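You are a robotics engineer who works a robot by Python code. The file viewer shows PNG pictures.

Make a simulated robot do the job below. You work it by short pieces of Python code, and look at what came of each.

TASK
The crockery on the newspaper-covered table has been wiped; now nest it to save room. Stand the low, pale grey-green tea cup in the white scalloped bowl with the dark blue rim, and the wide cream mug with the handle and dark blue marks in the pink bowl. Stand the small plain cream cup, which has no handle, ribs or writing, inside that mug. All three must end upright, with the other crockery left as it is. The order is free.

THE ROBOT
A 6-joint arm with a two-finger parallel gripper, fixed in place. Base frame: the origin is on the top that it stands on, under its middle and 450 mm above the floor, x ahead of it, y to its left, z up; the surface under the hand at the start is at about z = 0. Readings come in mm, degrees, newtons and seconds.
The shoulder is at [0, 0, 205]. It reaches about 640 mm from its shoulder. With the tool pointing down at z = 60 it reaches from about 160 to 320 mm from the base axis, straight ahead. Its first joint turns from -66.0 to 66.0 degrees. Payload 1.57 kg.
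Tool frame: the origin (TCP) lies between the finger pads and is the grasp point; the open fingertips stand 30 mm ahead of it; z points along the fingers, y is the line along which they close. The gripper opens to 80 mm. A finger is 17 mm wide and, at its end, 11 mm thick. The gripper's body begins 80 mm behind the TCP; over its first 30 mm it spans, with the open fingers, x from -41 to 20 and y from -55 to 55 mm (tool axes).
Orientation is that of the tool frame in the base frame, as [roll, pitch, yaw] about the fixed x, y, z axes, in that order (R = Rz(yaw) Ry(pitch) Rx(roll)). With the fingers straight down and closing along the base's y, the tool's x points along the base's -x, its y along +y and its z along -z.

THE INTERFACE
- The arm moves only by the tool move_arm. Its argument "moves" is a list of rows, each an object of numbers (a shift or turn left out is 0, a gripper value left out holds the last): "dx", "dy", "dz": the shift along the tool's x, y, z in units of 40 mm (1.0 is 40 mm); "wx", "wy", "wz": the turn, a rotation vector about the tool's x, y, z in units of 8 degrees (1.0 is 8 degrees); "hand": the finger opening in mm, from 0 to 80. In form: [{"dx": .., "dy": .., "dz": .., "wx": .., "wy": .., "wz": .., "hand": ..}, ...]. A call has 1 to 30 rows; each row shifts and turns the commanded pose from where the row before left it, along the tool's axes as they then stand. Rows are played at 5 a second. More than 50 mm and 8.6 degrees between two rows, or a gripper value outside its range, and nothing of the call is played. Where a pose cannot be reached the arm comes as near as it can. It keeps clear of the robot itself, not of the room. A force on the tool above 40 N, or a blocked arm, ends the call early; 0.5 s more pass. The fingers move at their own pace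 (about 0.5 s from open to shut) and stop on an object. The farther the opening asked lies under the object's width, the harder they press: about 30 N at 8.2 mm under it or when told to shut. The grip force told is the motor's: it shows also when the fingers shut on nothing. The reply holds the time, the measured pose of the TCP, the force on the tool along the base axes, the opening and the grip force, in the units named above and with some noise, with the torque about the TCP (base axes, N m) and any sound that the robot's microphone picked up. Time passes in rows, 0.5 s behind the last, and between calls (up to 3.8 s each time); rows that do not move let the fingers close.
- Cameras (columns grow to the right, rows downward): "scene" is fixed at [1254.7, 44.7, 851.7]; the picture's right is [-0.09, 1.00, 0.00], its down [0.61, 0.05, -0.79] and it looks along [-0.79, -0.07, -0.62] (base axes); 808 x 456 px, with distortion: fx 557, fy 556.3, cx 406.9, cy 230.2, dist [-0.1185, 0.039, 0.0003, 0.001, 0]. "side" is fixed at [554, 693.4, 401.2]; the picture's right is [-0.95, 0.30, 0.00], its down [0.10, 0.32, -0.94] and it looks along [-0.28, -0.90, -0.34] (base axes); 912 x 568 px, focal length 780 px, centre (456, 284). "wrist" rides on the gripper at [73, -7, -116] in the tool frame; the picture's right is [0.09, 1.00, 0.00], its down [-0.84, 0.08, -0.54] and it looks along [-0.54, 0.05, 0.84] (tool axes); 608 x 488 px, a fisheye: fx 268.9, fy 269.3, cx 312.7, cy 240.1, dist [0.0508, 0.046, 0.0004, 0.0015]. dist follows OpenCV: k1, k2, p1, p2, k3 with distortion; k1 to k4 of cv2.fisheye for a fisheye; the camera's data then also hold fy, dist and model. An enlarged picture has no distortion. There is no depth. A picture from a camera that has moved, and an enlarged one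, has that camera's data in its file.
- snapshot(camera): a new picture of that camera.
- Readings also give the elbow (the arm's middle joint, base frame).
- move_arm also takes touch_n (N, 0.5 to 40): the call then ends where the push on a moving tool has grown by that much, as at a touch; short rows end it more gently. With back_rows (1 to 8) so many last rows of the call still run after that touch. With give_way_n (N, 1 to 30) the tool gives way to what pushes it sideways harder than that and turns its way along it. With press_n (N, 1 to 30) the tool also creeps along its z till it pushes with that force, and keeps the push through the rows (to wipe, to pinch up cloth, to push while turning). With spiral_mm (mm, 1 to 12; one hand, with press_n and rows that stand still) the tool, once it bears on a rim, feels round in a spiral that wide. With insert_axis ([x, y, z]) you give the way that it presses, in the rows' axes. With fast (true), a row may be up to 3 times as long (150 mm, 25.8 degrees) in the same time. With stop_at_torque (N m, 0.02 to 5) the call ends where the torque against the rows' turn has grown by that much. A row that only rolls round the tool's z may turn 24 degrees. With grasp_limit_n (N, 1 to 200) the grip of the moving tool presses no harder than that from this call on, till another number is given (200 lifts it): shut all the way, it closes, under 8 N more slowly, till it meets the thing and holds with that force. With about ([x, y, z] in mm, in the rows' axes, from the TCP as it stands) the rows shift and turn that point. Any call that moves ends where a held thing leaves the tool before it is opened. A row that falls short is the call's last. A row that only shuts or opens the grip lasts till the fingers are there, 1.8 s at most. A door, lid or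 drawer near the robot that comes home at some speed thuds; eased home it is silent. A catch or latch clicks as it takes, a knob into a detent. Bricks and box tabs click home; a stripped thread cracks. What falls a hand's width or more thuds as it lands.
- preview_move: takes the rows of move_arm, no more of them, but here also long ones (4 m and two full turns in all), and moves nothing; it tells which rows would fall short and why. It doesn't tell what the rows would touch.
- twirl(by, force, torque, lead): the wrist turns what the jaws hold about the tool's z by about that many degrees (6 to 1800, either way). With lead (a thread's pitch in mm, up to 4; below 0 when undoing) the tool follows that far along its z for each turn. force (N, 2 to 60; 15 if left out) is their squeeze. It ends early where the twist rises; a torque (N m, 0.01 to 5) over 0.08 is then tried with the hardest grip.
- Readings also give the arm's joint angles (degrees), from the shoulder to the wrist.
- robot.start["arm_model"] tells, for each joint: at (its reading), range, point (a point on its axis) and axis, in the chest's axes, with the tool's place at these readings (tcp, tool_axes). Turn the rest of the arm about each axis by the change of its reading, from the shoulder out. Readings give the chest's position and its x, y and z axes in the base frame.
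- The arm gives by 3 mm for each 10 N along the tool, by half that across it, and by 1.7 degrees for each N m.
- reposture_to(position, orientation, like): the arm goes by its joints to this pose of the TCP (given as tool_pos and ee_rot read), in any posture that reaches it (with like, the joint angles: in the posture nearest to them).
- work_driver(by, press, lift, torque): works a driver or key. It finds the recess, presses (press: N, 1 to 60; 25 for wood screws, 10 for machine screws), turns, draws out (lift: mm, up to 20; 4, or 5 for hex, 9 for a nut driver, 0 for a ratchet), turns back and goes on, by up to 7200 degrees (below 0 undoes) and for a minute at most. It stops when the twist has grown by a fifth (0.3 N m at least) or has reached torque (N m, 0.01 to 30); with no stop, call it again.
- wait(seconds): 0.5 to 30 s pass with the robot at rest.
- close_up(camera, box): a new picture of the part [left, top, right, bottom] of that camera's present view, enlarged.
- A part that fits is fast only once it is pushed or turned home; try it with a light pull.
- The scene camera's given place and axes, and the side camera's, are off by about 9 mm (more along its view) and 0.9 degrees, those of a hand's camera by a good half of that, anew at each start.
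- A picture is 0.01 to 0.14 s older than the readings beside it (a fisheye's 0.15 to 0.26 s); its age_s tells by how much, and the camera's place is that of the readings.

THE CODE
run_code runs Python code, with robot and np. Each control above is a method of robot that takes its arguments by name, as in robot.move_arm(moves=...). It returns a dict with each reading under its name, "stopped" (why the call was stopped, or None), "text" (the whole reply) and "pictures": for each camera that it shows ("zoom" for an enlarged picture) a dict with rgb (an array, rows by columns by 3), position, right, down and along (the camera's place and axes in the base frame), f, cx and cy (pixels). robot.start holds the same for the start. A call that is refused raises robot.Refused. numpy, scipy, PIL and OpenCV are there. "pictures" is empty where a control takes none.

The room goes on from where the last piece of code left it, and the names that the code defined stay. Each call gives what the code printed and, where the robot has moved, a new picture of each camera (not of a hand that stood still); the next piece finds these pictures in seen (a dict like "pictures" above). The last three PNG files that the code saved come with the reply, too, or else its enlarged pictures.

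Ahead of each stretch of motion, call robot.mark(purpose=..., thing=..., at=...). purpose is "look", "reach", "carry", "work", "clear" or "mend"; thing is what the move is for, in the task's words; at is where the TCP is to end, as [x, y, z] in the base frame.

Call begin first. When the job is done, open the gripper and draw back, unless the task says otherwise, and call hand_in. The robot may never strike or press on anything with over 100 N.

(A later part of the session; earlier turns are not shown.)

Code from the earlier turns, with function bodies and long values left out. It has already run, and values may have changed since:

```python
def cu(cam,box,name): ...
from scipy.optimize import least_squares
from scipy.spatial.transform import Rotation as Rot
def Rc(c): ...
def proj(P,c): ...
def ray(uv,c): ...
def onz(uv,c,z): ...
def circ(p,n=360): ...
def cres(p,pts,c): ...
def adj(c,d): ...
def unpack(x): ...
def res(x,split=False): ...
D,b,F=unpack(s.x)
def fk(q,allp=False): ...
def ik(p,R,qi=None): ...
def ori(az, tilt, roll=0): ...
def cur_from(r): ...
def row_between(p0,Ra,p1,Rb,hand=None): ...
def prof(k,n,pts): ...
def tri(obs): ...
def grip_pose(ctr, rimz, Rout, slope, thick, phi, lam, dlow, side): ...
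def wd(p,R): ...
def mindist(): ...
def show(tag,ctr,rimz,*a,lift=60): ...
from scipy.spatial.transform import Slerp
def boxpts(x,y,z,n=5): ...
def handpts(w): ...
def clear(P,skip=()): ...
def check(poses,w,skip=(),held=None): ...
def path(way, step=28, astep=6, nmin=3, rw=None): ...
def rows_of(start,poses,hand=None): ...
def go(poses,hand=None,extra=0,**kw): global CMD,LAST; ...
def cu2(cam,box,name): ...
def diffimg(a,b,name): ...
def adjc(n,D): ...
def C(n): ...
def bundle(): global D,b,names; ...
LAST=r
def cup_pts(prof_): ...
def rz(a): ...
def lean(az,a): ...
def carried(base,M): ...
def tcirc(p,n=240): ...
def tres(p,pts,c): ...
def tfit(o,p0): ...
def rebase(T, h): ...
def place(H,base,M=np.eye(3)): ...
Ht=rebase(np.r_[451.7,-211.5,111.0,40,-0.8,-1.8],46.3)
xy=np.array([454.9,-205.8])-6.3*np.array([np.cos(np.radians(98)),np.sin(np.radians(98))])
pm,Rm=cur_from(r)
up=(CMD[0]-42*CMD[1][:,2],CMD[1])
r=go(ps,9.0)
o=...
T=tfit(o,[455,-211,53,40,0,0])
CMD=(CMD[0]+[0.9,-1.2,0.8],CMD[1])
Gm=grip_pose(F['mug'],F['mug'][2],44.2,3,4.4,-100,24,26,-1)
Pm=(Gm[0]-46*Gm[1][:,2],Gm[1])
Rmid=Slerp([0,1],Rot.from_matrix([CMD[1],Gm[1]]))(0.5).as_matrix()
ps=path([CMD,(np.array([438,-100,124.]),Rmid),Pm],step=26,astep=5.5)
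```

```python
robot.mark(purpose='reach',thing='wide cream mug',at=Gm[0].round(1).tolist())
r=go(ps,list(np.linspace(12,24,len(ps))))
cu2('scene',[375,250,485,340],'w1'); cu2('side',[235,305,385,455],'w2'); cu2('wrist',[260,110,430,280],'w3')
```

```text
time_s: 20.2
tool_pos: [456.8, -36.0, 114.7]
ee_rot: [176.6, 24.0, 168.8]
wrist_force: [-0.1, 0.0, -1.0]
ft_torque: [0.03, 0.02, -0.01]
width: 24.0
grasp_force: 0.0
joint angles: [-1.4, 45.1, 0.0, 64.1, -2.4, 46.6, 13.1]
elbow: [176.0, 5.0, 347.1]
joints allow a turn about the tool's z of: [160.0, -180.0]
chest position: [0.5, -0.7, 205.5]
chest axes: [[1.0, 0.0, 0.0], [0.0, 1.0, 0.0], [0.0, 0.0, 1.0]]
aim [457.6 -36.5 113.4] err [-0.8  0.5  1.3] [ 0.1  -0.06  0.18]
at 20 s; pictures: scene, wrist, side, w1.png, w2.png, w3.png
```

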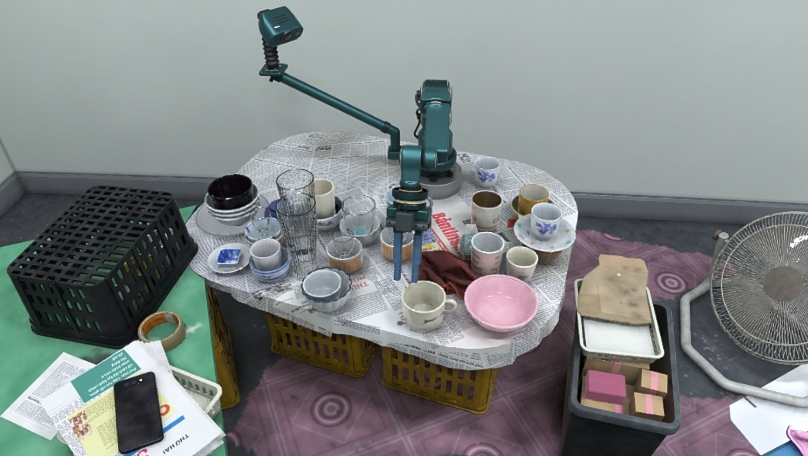

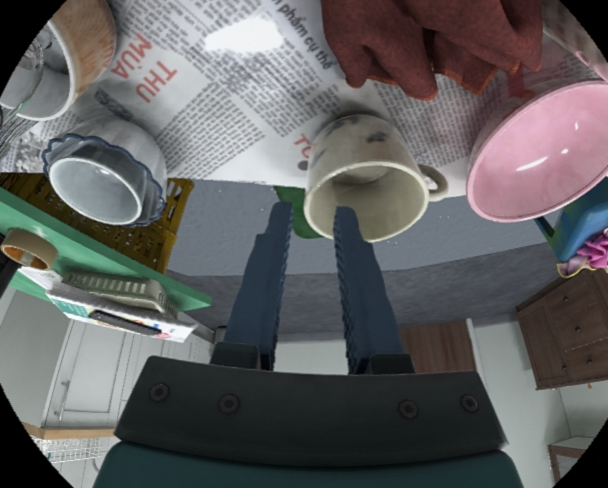

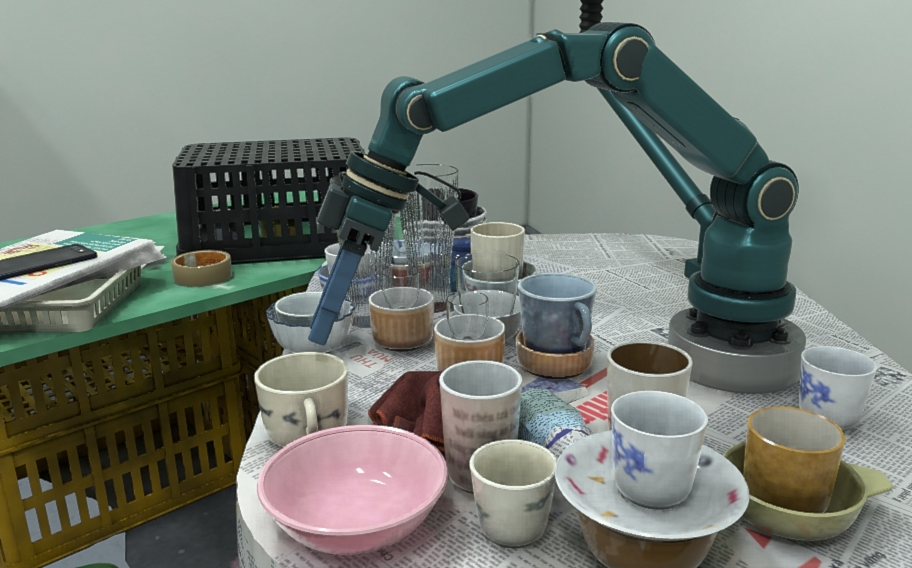

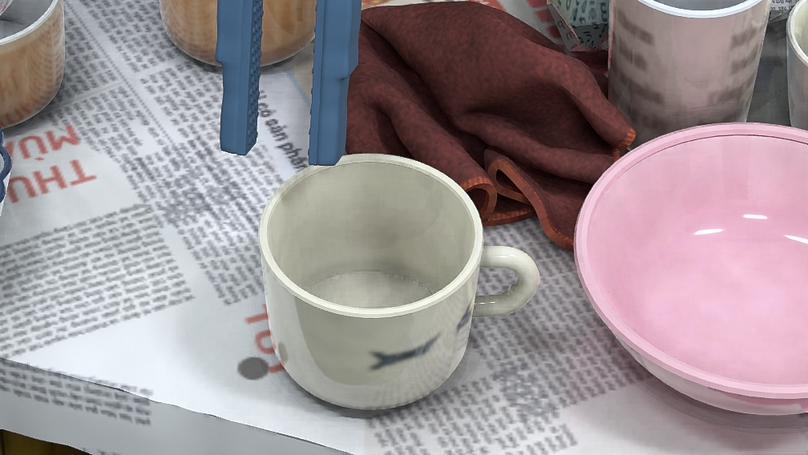

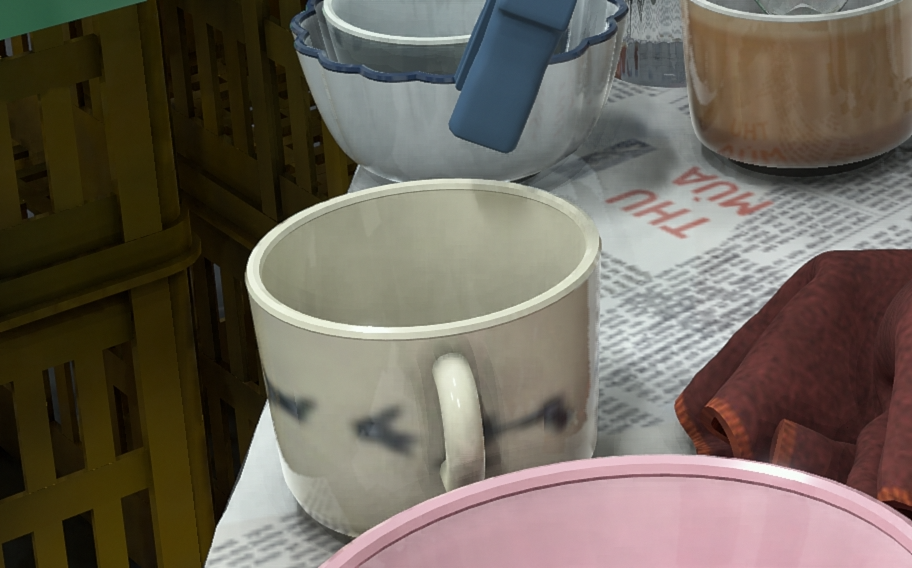

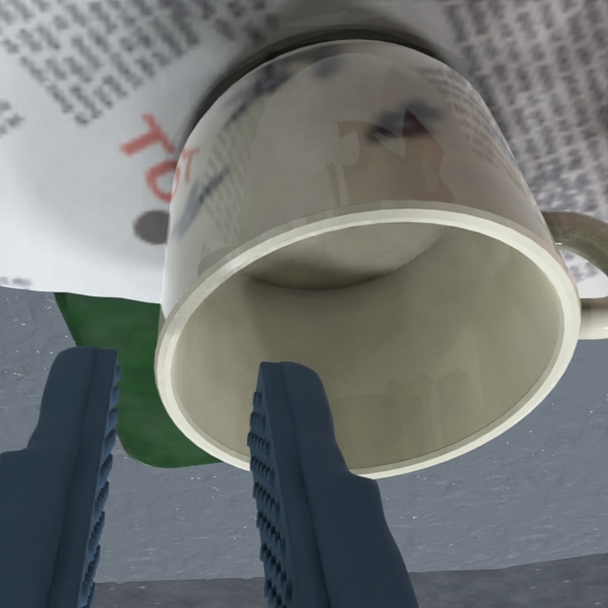

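```python
w3o=[(154,370),(168,315),(220,255),(300,215),(390,200),(470,206),(540,238),(575,285),(580,325),(560,380),(500,436),(430,468),(380,478),(240,466),(190,437),(162,400)]
w3i=[(171,368),(185,318),(235,268),(310,234),(390,222),(465,228),(525,254),(557,292),(562,325),(543,375),(490,425),(425,458),(375,467),(243,455),(200,428),(178,398)]
for pts in (w3o,w3i):
    s=least_squares(lambda p:cres([p[0],p[1],F['mug'][2],p[2]],pts,C('w3')),[490,2,44]); print(s.x.round(1),np.sqrt((s.fun**2).mean()).round(2))
    s=least_squares(lambda p:cres([p[0],p[1],p[2],44.2],pts,C('w3')),[490,2,66]); print('  R fixed',s.x.round(1))
pm,Rm=cur_from(LAST)
print([proj(pm+Rm@np.array(v),C('w1')).round(0) for v in [(-8.5,-12,30),(-8.5,12,30)]],'seen (246,155),(310,164)')
print([proj(pm+Rm@np.array(v),C('w2')).round(0) for v in [(-8.5,22.4,30),(8.5,22.4,30)]],'seen (450,134),(512,154)')
```

```text
[ 4.885e+02 -2.000e-01  4.460e+01] 0.53
  R fixed [ 4.871e+02 -4.000e-01  6.760e+01]
[ 4.885e+02 -2.000e-01  4.060e+01] 0.31
  R fixed [501.7   2.3  55.8]
[array([[244., 155.]]), array([[303., 164.]])] seen (246,155),(310,164)
[array([[445., 130.]]), array([[509., 151.]])] seen (450,134),(512,154)
at 20 s; pictures: none, as the robot has not moved
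```

```python
F['mug'][:2]=[489.2,0.2]
Gm=grip_pose(F['mug'],F['mug'][2],44.3,3,4.0,-100,24,26,-1)
ps=path([CMD,Gm],step=9)
r=go(ps,24,touch_n=6)
if r['stopped'] is None:
    r=robot.move_arm(moves=[{'hand':0.0},{'hand':0.0}]); LAST=r; print(r['text'])
cu2('scene',[375,250,485,340],'w4'); cu2('side',[235,305,385,455],'w5'); cu2('wrist',[270,130,470,300],'w6')
```

```text
time_s: 22.9
tool_pos: [474.8, -39.6, 71.7]
ee_rot: [176.6, 24.1, 168.9]
wrist_force: [0.5, 0.4, 1.0]
ft_torque: [0.02, 0.0, 0.0]
width: 24.0
grasp_force: 0.1
joint angles: [-0.8, 54.7, 0.0, 57.8, -2.1, 43.2, 12.4]
elbow: [198.9, 3.1, 317.0]
joints allow a turn about the tool's z of: [160.0, -180.0]
chest position: [0.5, -0.7, 205.5]
chest axes: [[1.0, 0.0, 0.0], [0.0, 1.0, 0.0], [0.0, 0.0, 1.0]]
aim [475.7 -39.5  71.5] err [-0.9 -0.1  0.2] [ 0.08 -0.15  0.28]
time_s: 23.6
tool_pos: [474.9, -39.3, 71.9]
ee_rot: [176.2, 24.1, 168.8]
wrist_force: [0.7, 0.8, 1.3]
mean force: [0.59, 0.33, 0.75]
ft_torque: [0.14, -0.04, -0.03]
width: 5.6
grasp_force: 29.6
joint angles: [-0.7, 54.7, 0.0, 57.7, -1.7, 43.2, 12.2]
elbow: [199.1, 1.2, 317.3]
joints allow a turn about the tool's z of: [160.0, -180.0]
chest position: [0.5, -0.7, 205.5]
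chest axes: [[1.0, 0.0, 0.0], [0.0, 1.0, 0.0], [0.0, 0.0, 1.0]]
at 24 s; pictures: scene, wrist, side, w4.png, w5.png, w6.png
```

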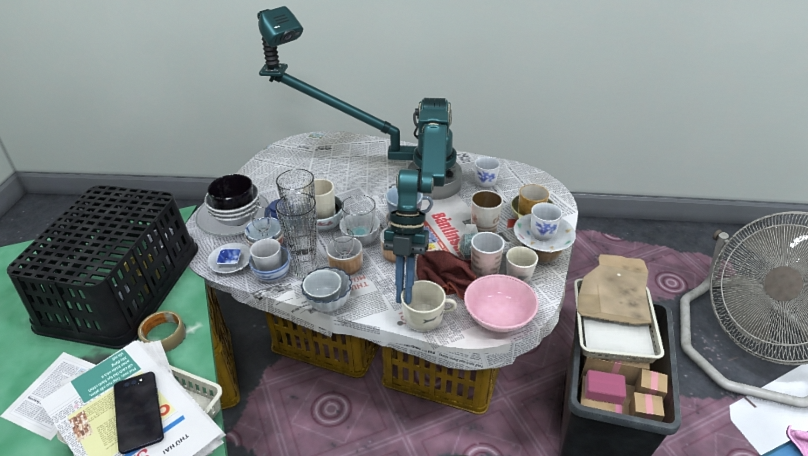

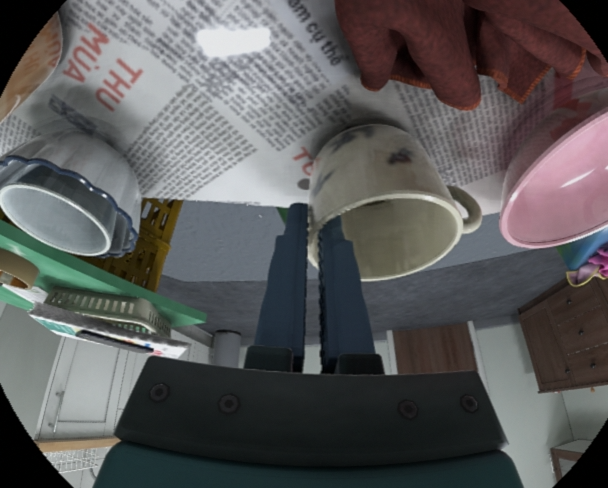

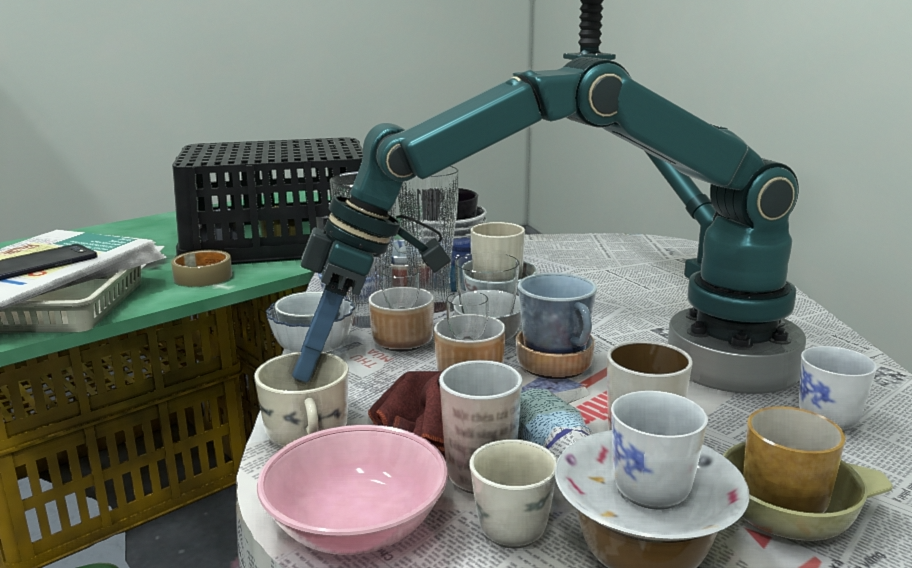

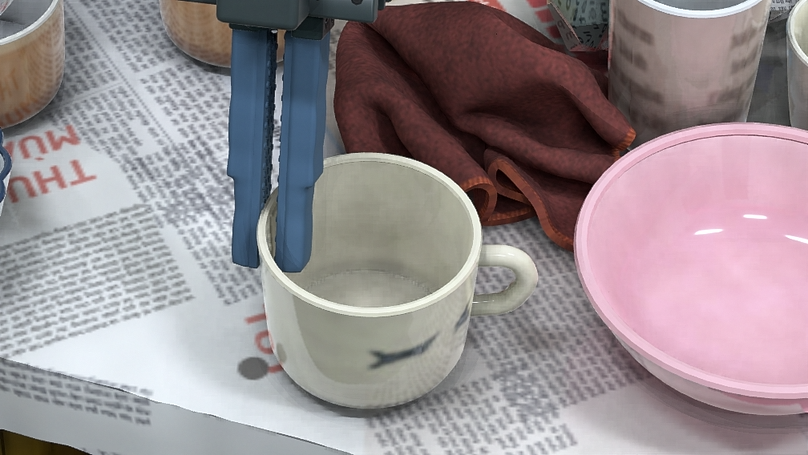

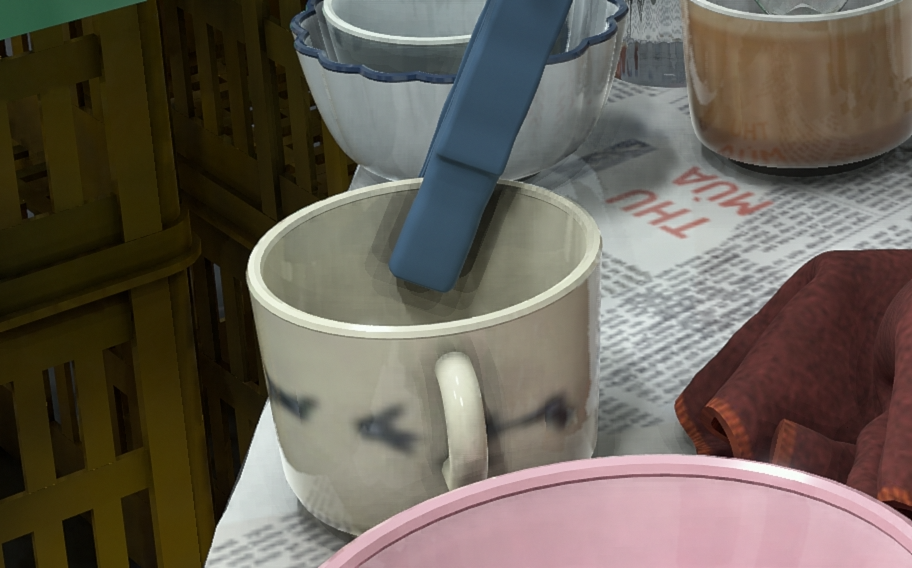

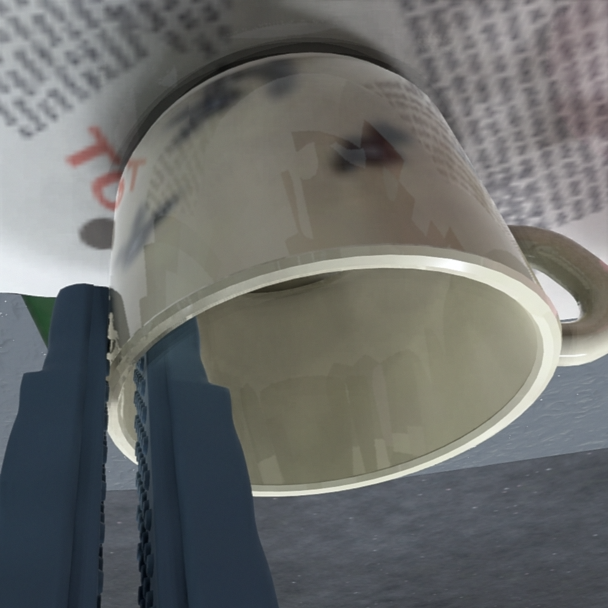

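```python
MUG=np.vstack([cup_pts([(0,32),(8,38.5),(20,41.5),(66.5,44.5)]),[[0,66,47],[0,60,28],[0,50,23],[0,60,60]]])
Hm=dict(base=np.array([489.0,-0.3,0]),M=np.eye(3),p=CMD[0].copy(),R=CMD[1].copy())
heldM=(MUG+Hm['base']-CMD[0])@CMD[1]
way=[CMD,place(Hm,[487,0,36]),place(Hm,[482,38,70],lean(5,1.5)@rz(3)),place(Hm,[474,110,72],lean(13,2)@rz(9)),place(Hm,[469.9,153.9,56],lean(18,1)@rz(12))]
ps=path(way,step=21)
check(ps,6,skip=('mug',),held=heldM); print(len(ps),ps[-1][0])
cl=min(clear(heldM@R.T+p,('mug',))[0] for p,R in ps)
pv=robot.preview_move(moves=rows_of(CMD,ps,0))['text']; print(pv,cl)
if 'every row' in pv and cl>6:
    robot.mark(purpose='carry',thing='wide cream mug',at=place(Hm,[469.9,153.9,7],rz(12))[0].round(1).tolist())
    r=go(ps,0)
    cu2('scene',[445,235,565,340],'x1'); cu2('side',[245,325,475,560],'x2'); cu2('wrist',[260,70,490,300],'x3')
```

```text
fing (48.3, 'pink', 14); body (66.2, 'mug', 0); cam (55.8, 'shot2', 0); held (8.2, 'pink', 14); max wd 404
15 [463.84339603 112.42812278 127.14509655]
every row is in reach 8.2
time_s: 27.0
tool_pos: [461.7, 112.8, 127.3]
ee_rot: [176.5, 25.2, -179.7]
wrist_force: [0.6, -0.1, -2.5]
ft_torque: [-0.08, 0.0, -0.02]
width: 5.5
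grasp_force: 29.7
joint angles: [-20.9, 49.6, 0.0, 52.9, -6.6, 52.8, 22.6]
elbow: [175.8, 62.1, 336.0]
joints allow a turn about the tool's z of: [150.0, -190.0]
chest position: [0.5, -0.7, 205.5]
chest axes: [[1.0, 0.0, 0.0], [0.0, 1.0, 0.0], [0.0, 0.0, 1.0]]
aim [463.8 112.4 127.1] err [-2.1  0.4  0.2] [-0.1  -0.28 -0.28]
at 27 s; pictures: scene, wrist, side, x1.png, x2.png, x3.png
```

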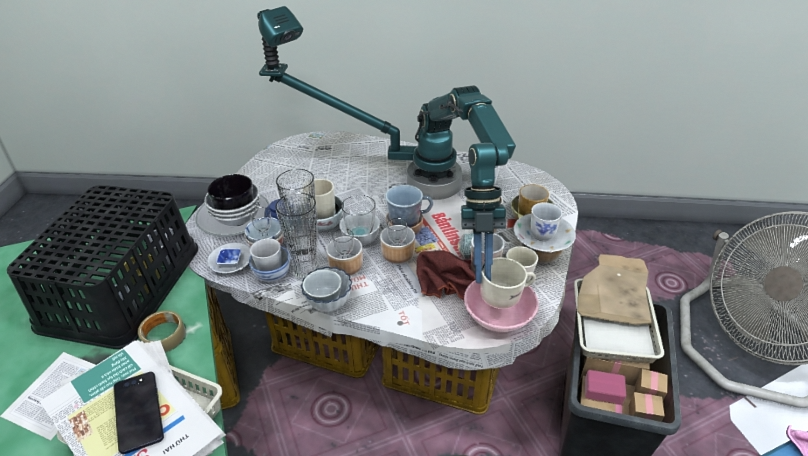

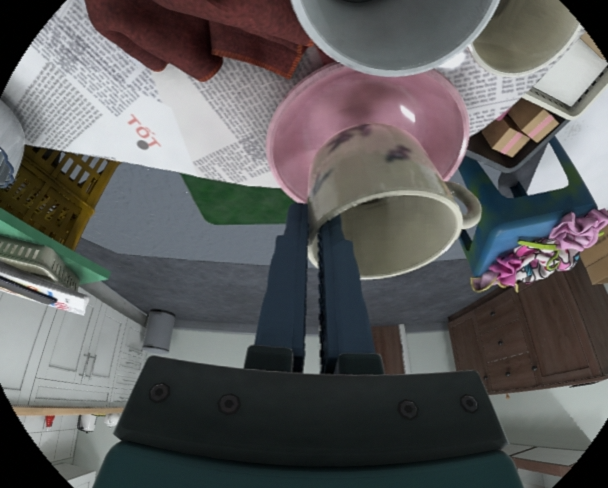

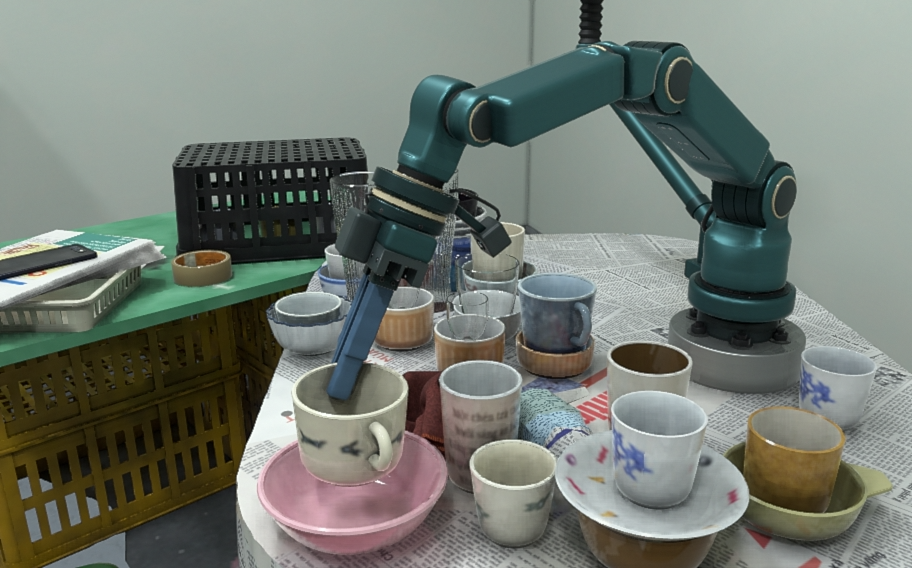

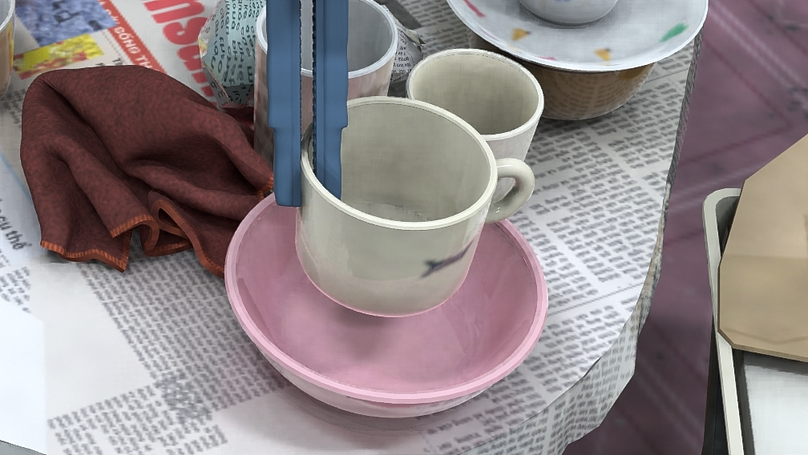

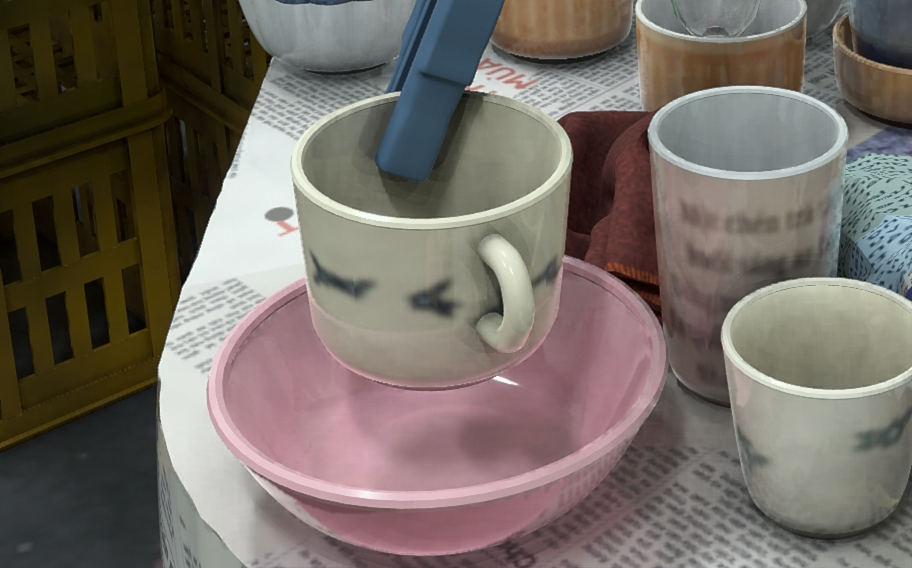

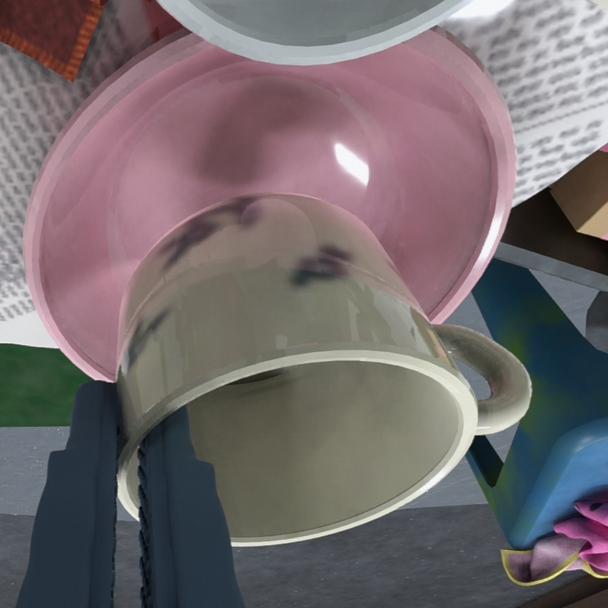

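```python
o={'x1':[(300,152),(312,121),(350,99),(385,96),(430,103),(475,128),(497,170),(487,203),(455,225),(410,231),(360,219),(318,190)],
   'x2':[(291,163),(305,130),(345,105),(385,94),(480,91),(535,107),(567,133),(573,155),(555,190),(500,217),(420,229),(350,218),(305,192)],
   'x3':[(118,478),(140,430),(200,385),(270,359),(350,349),(420,359),(465,385),(478,418),(462,460),(410,505),(330,537),(250,546),(135,520)]}
T=tfit({k:o[k] for k in('x1','x2')},[468,154,122,44,0,0]); T3=tfit(o,T)
po={'x1':[(224,275),(235,235),(270,196),(510,222),(540,262),(549,300),(535,347),(490,387),(420,404),(350,397),(280,366),(238,318)],
    'x2':[(207,395),(220,350),(260,305),(300,281),(575,258),(630,286),(660,322),(667,360),(650,412),(590,462),(500,496),(400,508),(310,495),(240,458)],
    'x3':[(24,235),(40,170),(90,100),(160,42),(450,33),(495,80),(517,160),(505,235),(470,290),(440,322),(75,370),(40,315)]}
for ks in (('x1','x2'),('x3',),('x1','x2','x3')):
    s=least_squares(lambda p:np.concatenate([cres([p[0],p[1],F['pink'][2],p[2]],po[n],C(n)) for n in ks]),[469,157,74]); print('pink',ks,s.x.round(1))
print('expected',(np.array([469.9,153.9,56])+lean(18,1)@[0,0,66.4]).round(1))
```

```text
['x1', 'x2'] [467.5 155.2 122.1  44.3  -2.4  -1.3] rms 0.35
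['x1', 'x2', 'x3'] [467.1 154.5 121.3  44.3  -2.3  -1.8] rms 0.62
pink ('x1', 'x2') [469.7 157.1  75. ]
pink ('x3',) [466.7 155.6  73.7]
pink ('x1', 'x2', 'x3') [469.1 156.5  75.1]
expected [468.8 153.5 122.4]
at 27 s; pictures: none, as the robot has not moved
```

```python
Hm=rebase(np.r_[467.5,155.2,122.1,44.3,-2.3,-1.3],66.4)
xy=np.array([470.0,154.8])
ps=path([CMD,place(Hm,[*xy,34]),place(Hm,[*xy,11.5])],step=7)
zs=np.arange(10.5,1.9,-1.0); ps+=[place(Hm,[*xy,z]) for z in zs]
check(ps,6,skip=('mug','pink')); print(len(ps))
r=go(ps,0,touch_n=3.0)
pm,Rm=cur_from(r); print('base z',pm[2]-(place(Hm,[*xy,0])[0][2]))
cu2('scene',[445,245,565,345],'x4'); cu2('side',[245,365,475,565],'x5'); cu2('wrist',[260,100,500,310],'x6')
```

```text
fing (51.0, 'tall', 18); body (44.9, 'tall', 18); cam (35.2, 'tall', 18); max wd 404
19
time_s: 30.8
tool_pos: [465.6, 112.1, 78.7]
ee_rot: [174.3, 23.6, 179.4]
wrist_force: [-0.4, -0.3, -0.9]
ft_torque: [-0.11, -0.02, 0.0]
width: 5.5
grasp_force: 29.9
joint angles: [-19.5, 54.6, 0.0, 55.9, -3.3, 45.4, 20.6]
elbow: [186.0, 67.1, 317.1]
joints allow a turn about the tool's z of: [150.0, -190.0]
chest position: [0.5, -0.7, 205.5]
chest axes: [[1.0, 0.0, 0.0], [0.0, 1.0, 0.0], [0.0, 0.0, 1.0]]
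stopped in row 15: the force on the tool changed by as much as was asked; the commanded pose now lies on the row's line, as far along as the tool got
aim [466.4 111.9  72.3] err [-0.8  0.2  6.4] [-0.4   0.02 -0.27]
base z 8.893694510436859
at 31 s; pictures: scene, wrist, side, x4.png, x5.png, x6.png
```

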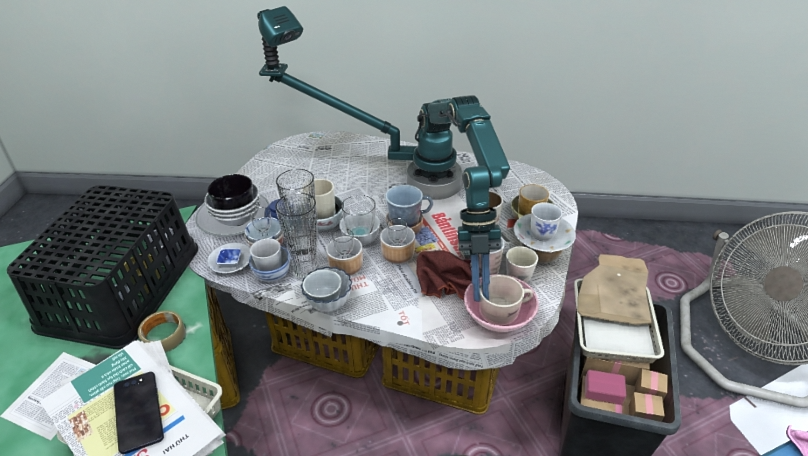

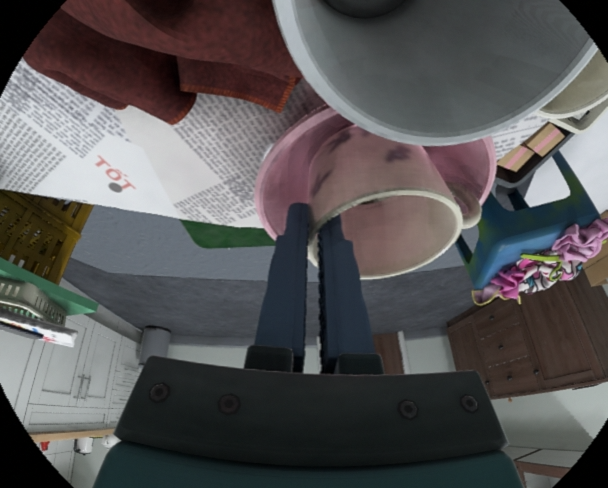

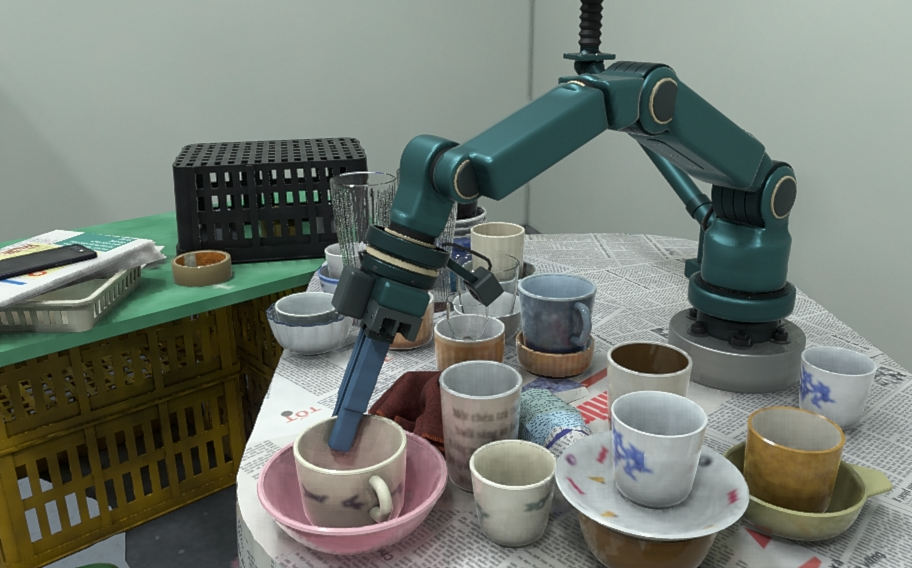

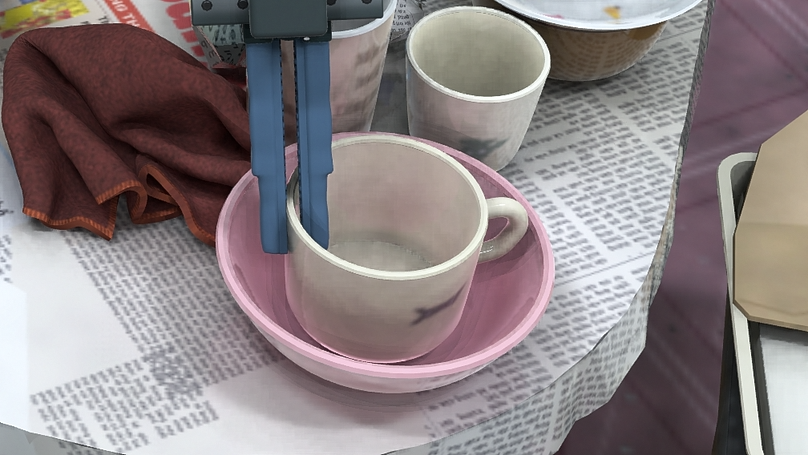

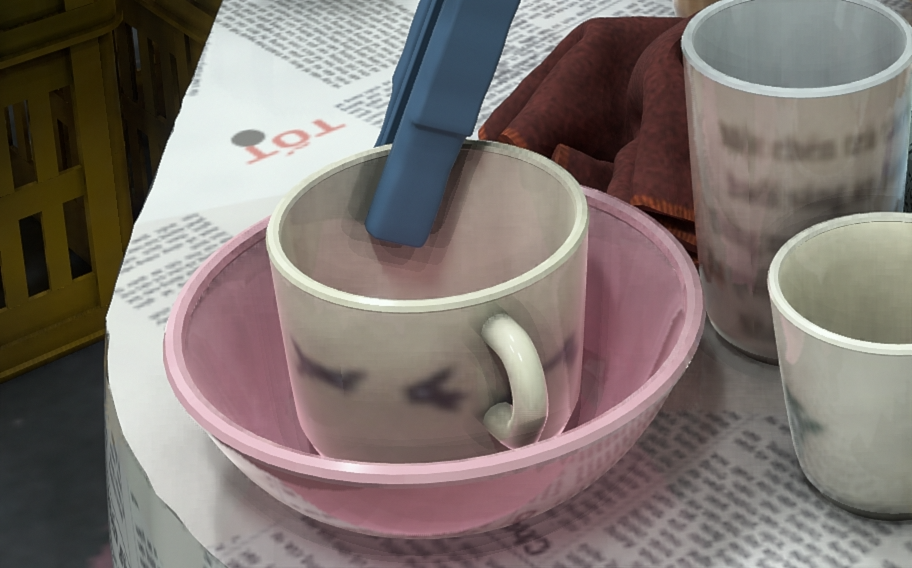

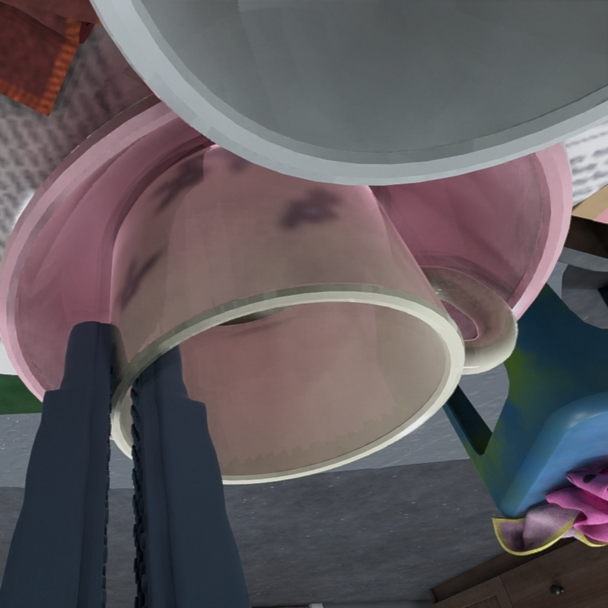

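```python
pm,Rm=cur_from(LAST)
CMD=(np.array([466.1,112.0,78.4]),Slerp([0,1],Rot.from_matrix([CMD[1],Rm]))(0.5).as_matrix())
up=(CMD[0]-50*CMD[1][:,2],CMD[1])
robot.mark(purpose='clear',thing='wide cream mug',at=up[0].round(1).tolist())
ps=[CMD,CMD,CMD]+path([CMD,up],step=14)
r=go(ps,18.0)
cu2('scene',[445,225,565,345],'y1'); cu2('side',[245,385,575,565],'y2'); cu2('wrist',[250,0,600,300],'y3')
```

```text
time_s: 33.2
tool_pos: [445.4, 108.2, 124.9]
ee_rot: [173.5, 23.5, 179.3]
wrist_force: [0.4, 0.6, 0.3]
ft_torque: [0.04, -0.02, 0.0]
width: 18.7
grasp_force: 0.1
joint angles: [-19.6, 44.6, 0.0, 62.0, -2.6, 49.2, 20.3]
elbow: [167.1, 56.9, 350.5]
joints allow a turn about the tool's z of: [150.0, -190.0]
chest position: [0.5, -0.7, 205.5]
chest axes: [[1.0, 0.0, 0.0], [0.0, 1.0, 0.0], [0.0, 0.0, 1.0]]
aim [446.1 107.  124. ] err [-0.7  1.2  0.9] [0.54 0.1  0.09]
at 33 s; pictures: scene, wrist, side, y1.png, y2.png, y3.png
```

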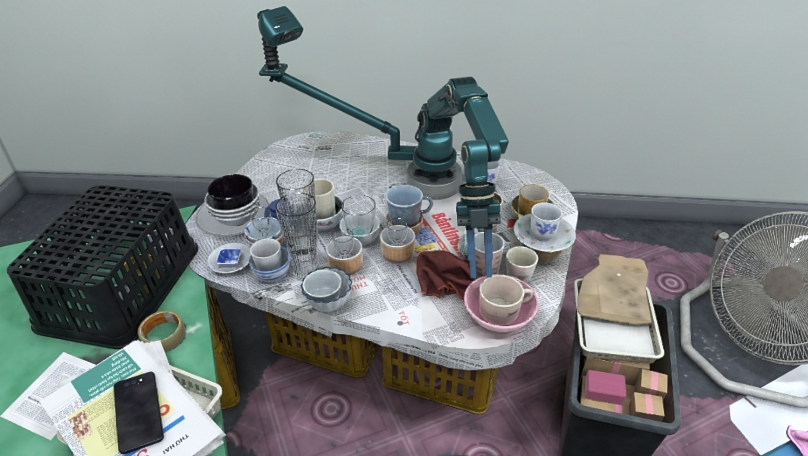

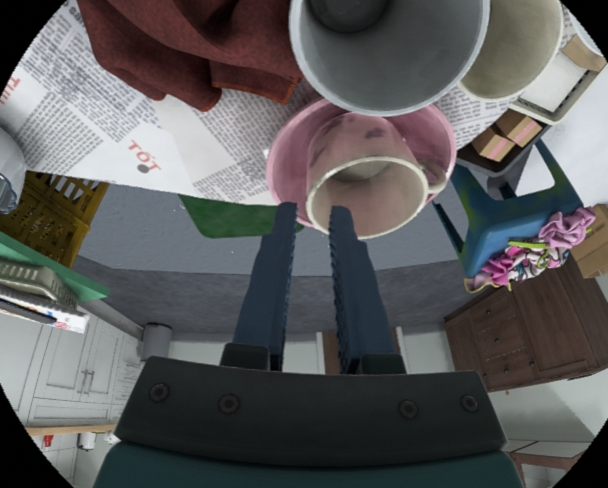

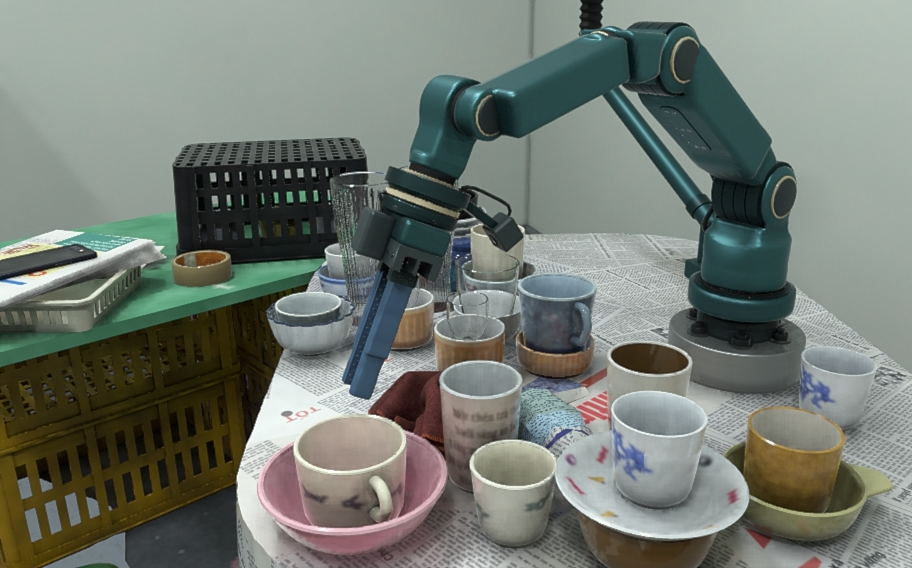

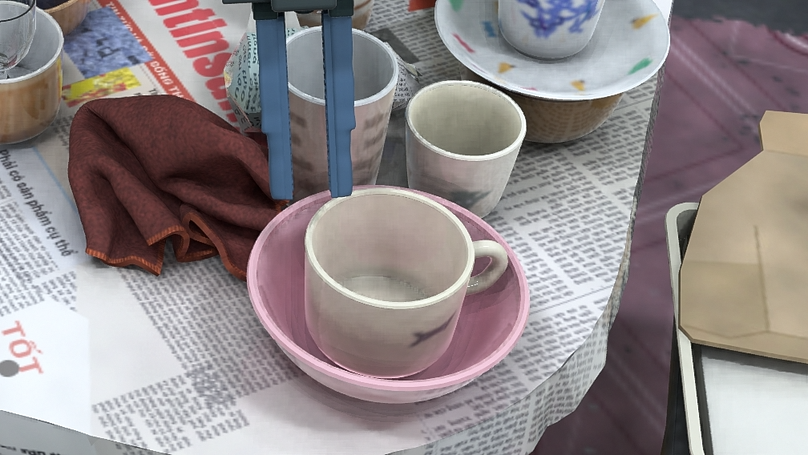

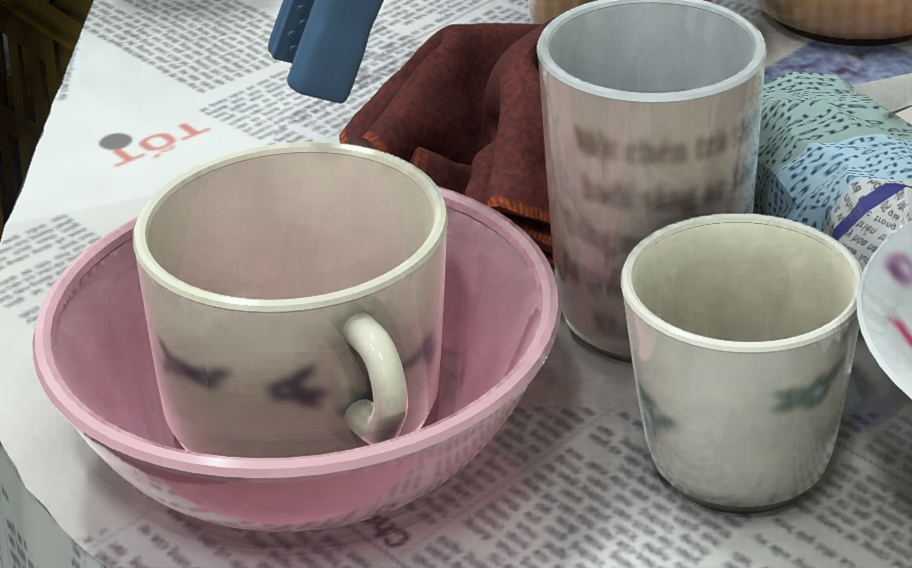

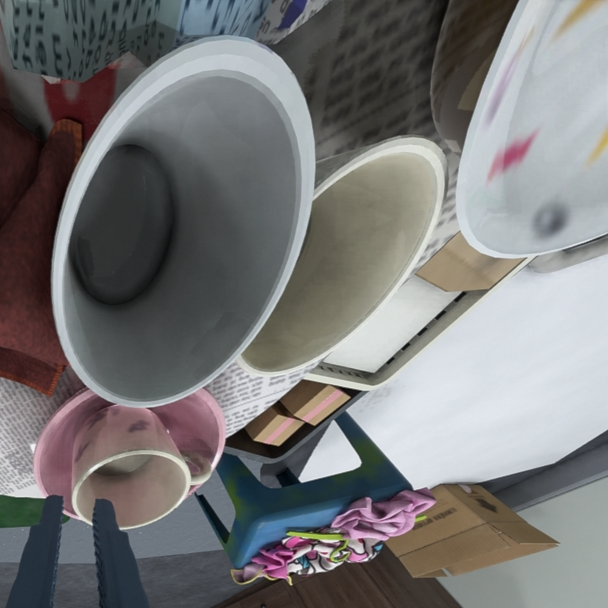

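```python
o={'y1':[(305,238),(316,211),(352,192),(385,188),(425,196),(460,219),(474,252),(466,282),(438,303),(400,308),(355,298),(318,272)],
   'y2':[(133,230),(148,194),(205,159),(300,142),(380,150),(430,174),(447,210),(432,250),(370,292),(270,312),(190,296),(147,265)]}
T=tfit(o,[470,155,75,44,0,0]); F['mug']=T[:4].copy()
F['handle']=np.r_[T[:2]+55*np.array([np.cos(np.radians(103)),np.sin(np.radians(103))]),72,12]
co={'y1':[(405,114),(415,94),(440,82),(465,81),(495,88),(518,104),(527,125),(518,147),(495,159),(470,160),(440,153),(415,137)],
    'y2':[(621,277),(635,247),(680,222),(735,213),(795,221),(842,245),(862,280),(848,318),(800,346),(750,352),(690,341),(640,312)]}
s=least_squares(lambda p:np.concatenate([cres(p,pts,C(n)) for n,pts in co.items()]),F['cream']); print('cream',s.x.round(1),F['cream'].round(1))
print('foot',[round(float(np.hypot(*(P[:2]-F['cream'][:2]))),1) for P in onz([(335,470),(380,508),(450,523),(520,508),(560,478)],C('d1'),0)])
CMD=(CMD[0]+[-0.2,0.7,0.6],Slerp([0,1],Rot.from_matrix([CMD[1],cur_from(LAST)[1]]))(0.6).as_matrix())
CRE=cup_pts([(0,23),(5,26),(12,28),(30,30.5),(63,34)])
def tilt_n(phi,a):  # raise the side that faces phi
    return lean(phi,a)
for lam in (22,24,26):
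  Gc=grip_pose(F['cream'],F['cream'][2],34,5,3.6,80,lam,14.5,1)
  Hc=dict(base=np.r_[F['cream'][:2],0],M=np.eye(3),p=Gc[0],R=Gc[1])
  for phi in (105,115,125):
    fin=place(Hc,[470,155,19],lean(phi,8)@rz(phi-80)); hov=place(Hc,[470,155,87],lean(20,3)@rz(phi-80))
    print(lam,phi,round(wd(*fin)),round(wd(*hov)))
  check([Gc],20,skip=('cream',))
```

```text
['y1', 'y2'] [ 4.702e+02  1.551e+02  7.570e+01  4.430e+01 -5.000e-01 -4.000e-01] rms 0.47
cream [352.7 205.1  63.1  34.1] [352.5 204.8  62.8  34.1]
foot [23.8, 21.8, 21.1, 21.9, 24.6]
22 105 419 428
22 115 417 418
22 125 418 412
fing (8.8, 'plate', 0); body (19.4, 'bluecup', 0); cam (23.8, 'bluecup', 0); max wd 391
24 105 411 420
24 115 409 410
24 125 411 404
fing (8.1, 'plate', 0); body (16.5, 'bluecup', 0); cam (19.5, 'bluecup', 0); max wd 386
26 105 403 412
26 115 401 402
26 125 403 396
fing (7.4, 'plate', 0); body (13.6, 'bluecup', 0); cam (15.3, 'bluecup', 0); max wd 381
at 33 s; pictures: none, as the robot has not moved
```

```python
Gc=grip_pose(F['cream'],F['cream'][2],34,5,3.6,78,24,15,1)
Pc=(Gc[0]-32*Gc[1][:,2],Gc[1])
sl=Slerp([0,1],Rot.from_matrix([CMD[1],Gc[1]]))
ps=path([CMD,(np.array([412,180,136.]),sl(0.45).as_matrix()),(np.array([358,232,126.]),sl(0.92).as_matrix()),Pc],step=22,astep=5.5)
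check(ps,20); check([Gc],20,skip=('cream',)); print(len(ps),Gc[0],Pc[0])
H=handpts(20); cl=min(clear(h@R.T+p)[0] for p,R in ps for h in H.values())
pv=robot.preview_move(moves=rows_of(CMD,ps+[Gc],20))['text']; print(pv,cl)
if 'every row' in pv and cl>12:
    robot.mark(purpose='reach',thing='small plain cream cup',at=Gc[0].round(1).tolist())
    r=go(ps,18.7)
    cu2('scene',[485,215,575,290],'z1'); cu2('side',[440,400,590,560],'z2'); cu2('wrist',[205,110,375,280],'z3')
```

```text
fing (12.0, 'plate', 12); body (42.1, 'bluecup', 12); cam (49.9, 'bluecup', 12); max wd 398
fing (9.0, 'plate', 0); body (17.2, 'bluecup', 0); cam (19.0, 'bluecup', 0); max wd 390
13 [350.60639684 238.55677955  78.83283643] [338.40497635 243.75505577 107.95504895]
every row is in reach 12.0
at 33 s; pictures: scene, wrist, side
```

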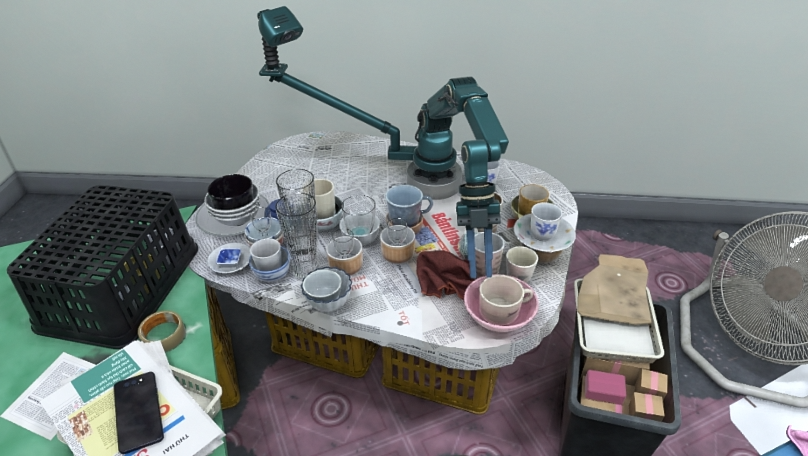

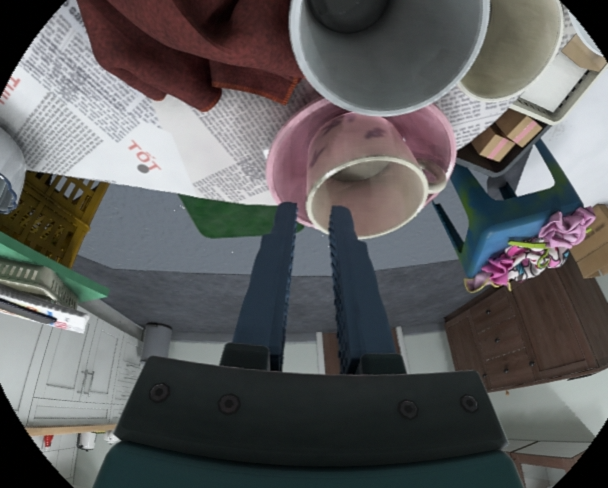

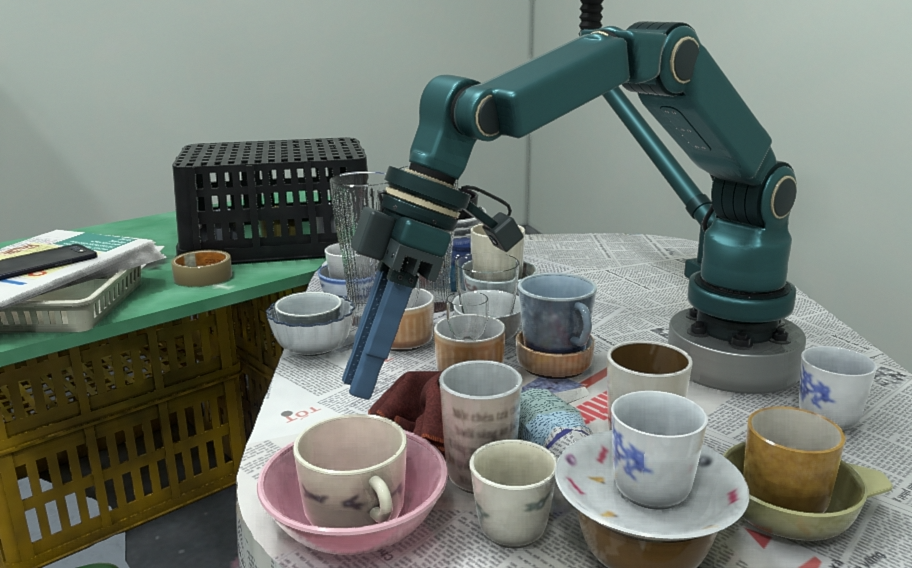

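```python
Pc=(Gc[0]+[-3,2,31],Gc[1])
ps=path([CMD,(np.array([415,180,134.]),sl(0.45).as_matrix()),(np.array([366,230,127.]),sl(0.92).as_matrix()),Pc],step=22,astep=5.5)
check(ps,20); cl=min(clear(h@R.T+p)[0] for p,R in ps for h in H.values())
pv=robot.preview_move(moves=rows_of(CMD,ps+[Gc],20))['text']; print(pv,cl)
if 'every row' in pv and cl>12:
    robot.mark(purpose='reach',thing='small plain cream cup',at=Gc[0].round(1).tolist())
    r=go(ps,18.0)
    cu2('scene',[485,215,575,290],'z1'); cu2('side',[440,400,590,560],'z2'); cu2('wrist',[205,110,375,280],'z3')
```

```text
fing (17.2, 'cream', 12); body (45.2, 'bluecup', 12); cam (50.1, 'bluecup', 12); max wd 403
every row is in reach 17.2
time_s: 36.1
tool_pos: [348.9, 238.8, 109.5]
ee_rot: [-174.2, 24.0, 170.3]
wrist_force: [-0.1, -1.0, 0.2]
ft_torque: [-0.02, 0.0, -0.03]
width: 18.7
grasp_force: 0.0
joint angles: [-51.3, 48.7, 0.0, 63.2, -26.6, 64.0, 73.2]
elbow: [115.2, 146.1, 337.4]
joints allow a turn about the tool's z of: [100.0, -240.0]
chest position: [0.5, -0.7, 205.5]
chest axes: [[1.0, 0.0, 0.0], [0.0, 1.0, 0.0], [0.0, 0.0, 1.0]]
aim [347.6 240.6 109.8] err [ 1.3 -1.8 -0.3] [-0.31 -0.04 -0.06]
at 36 s; pictures: scene, wrist, side, z1.png, z2.png, z3.png
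```

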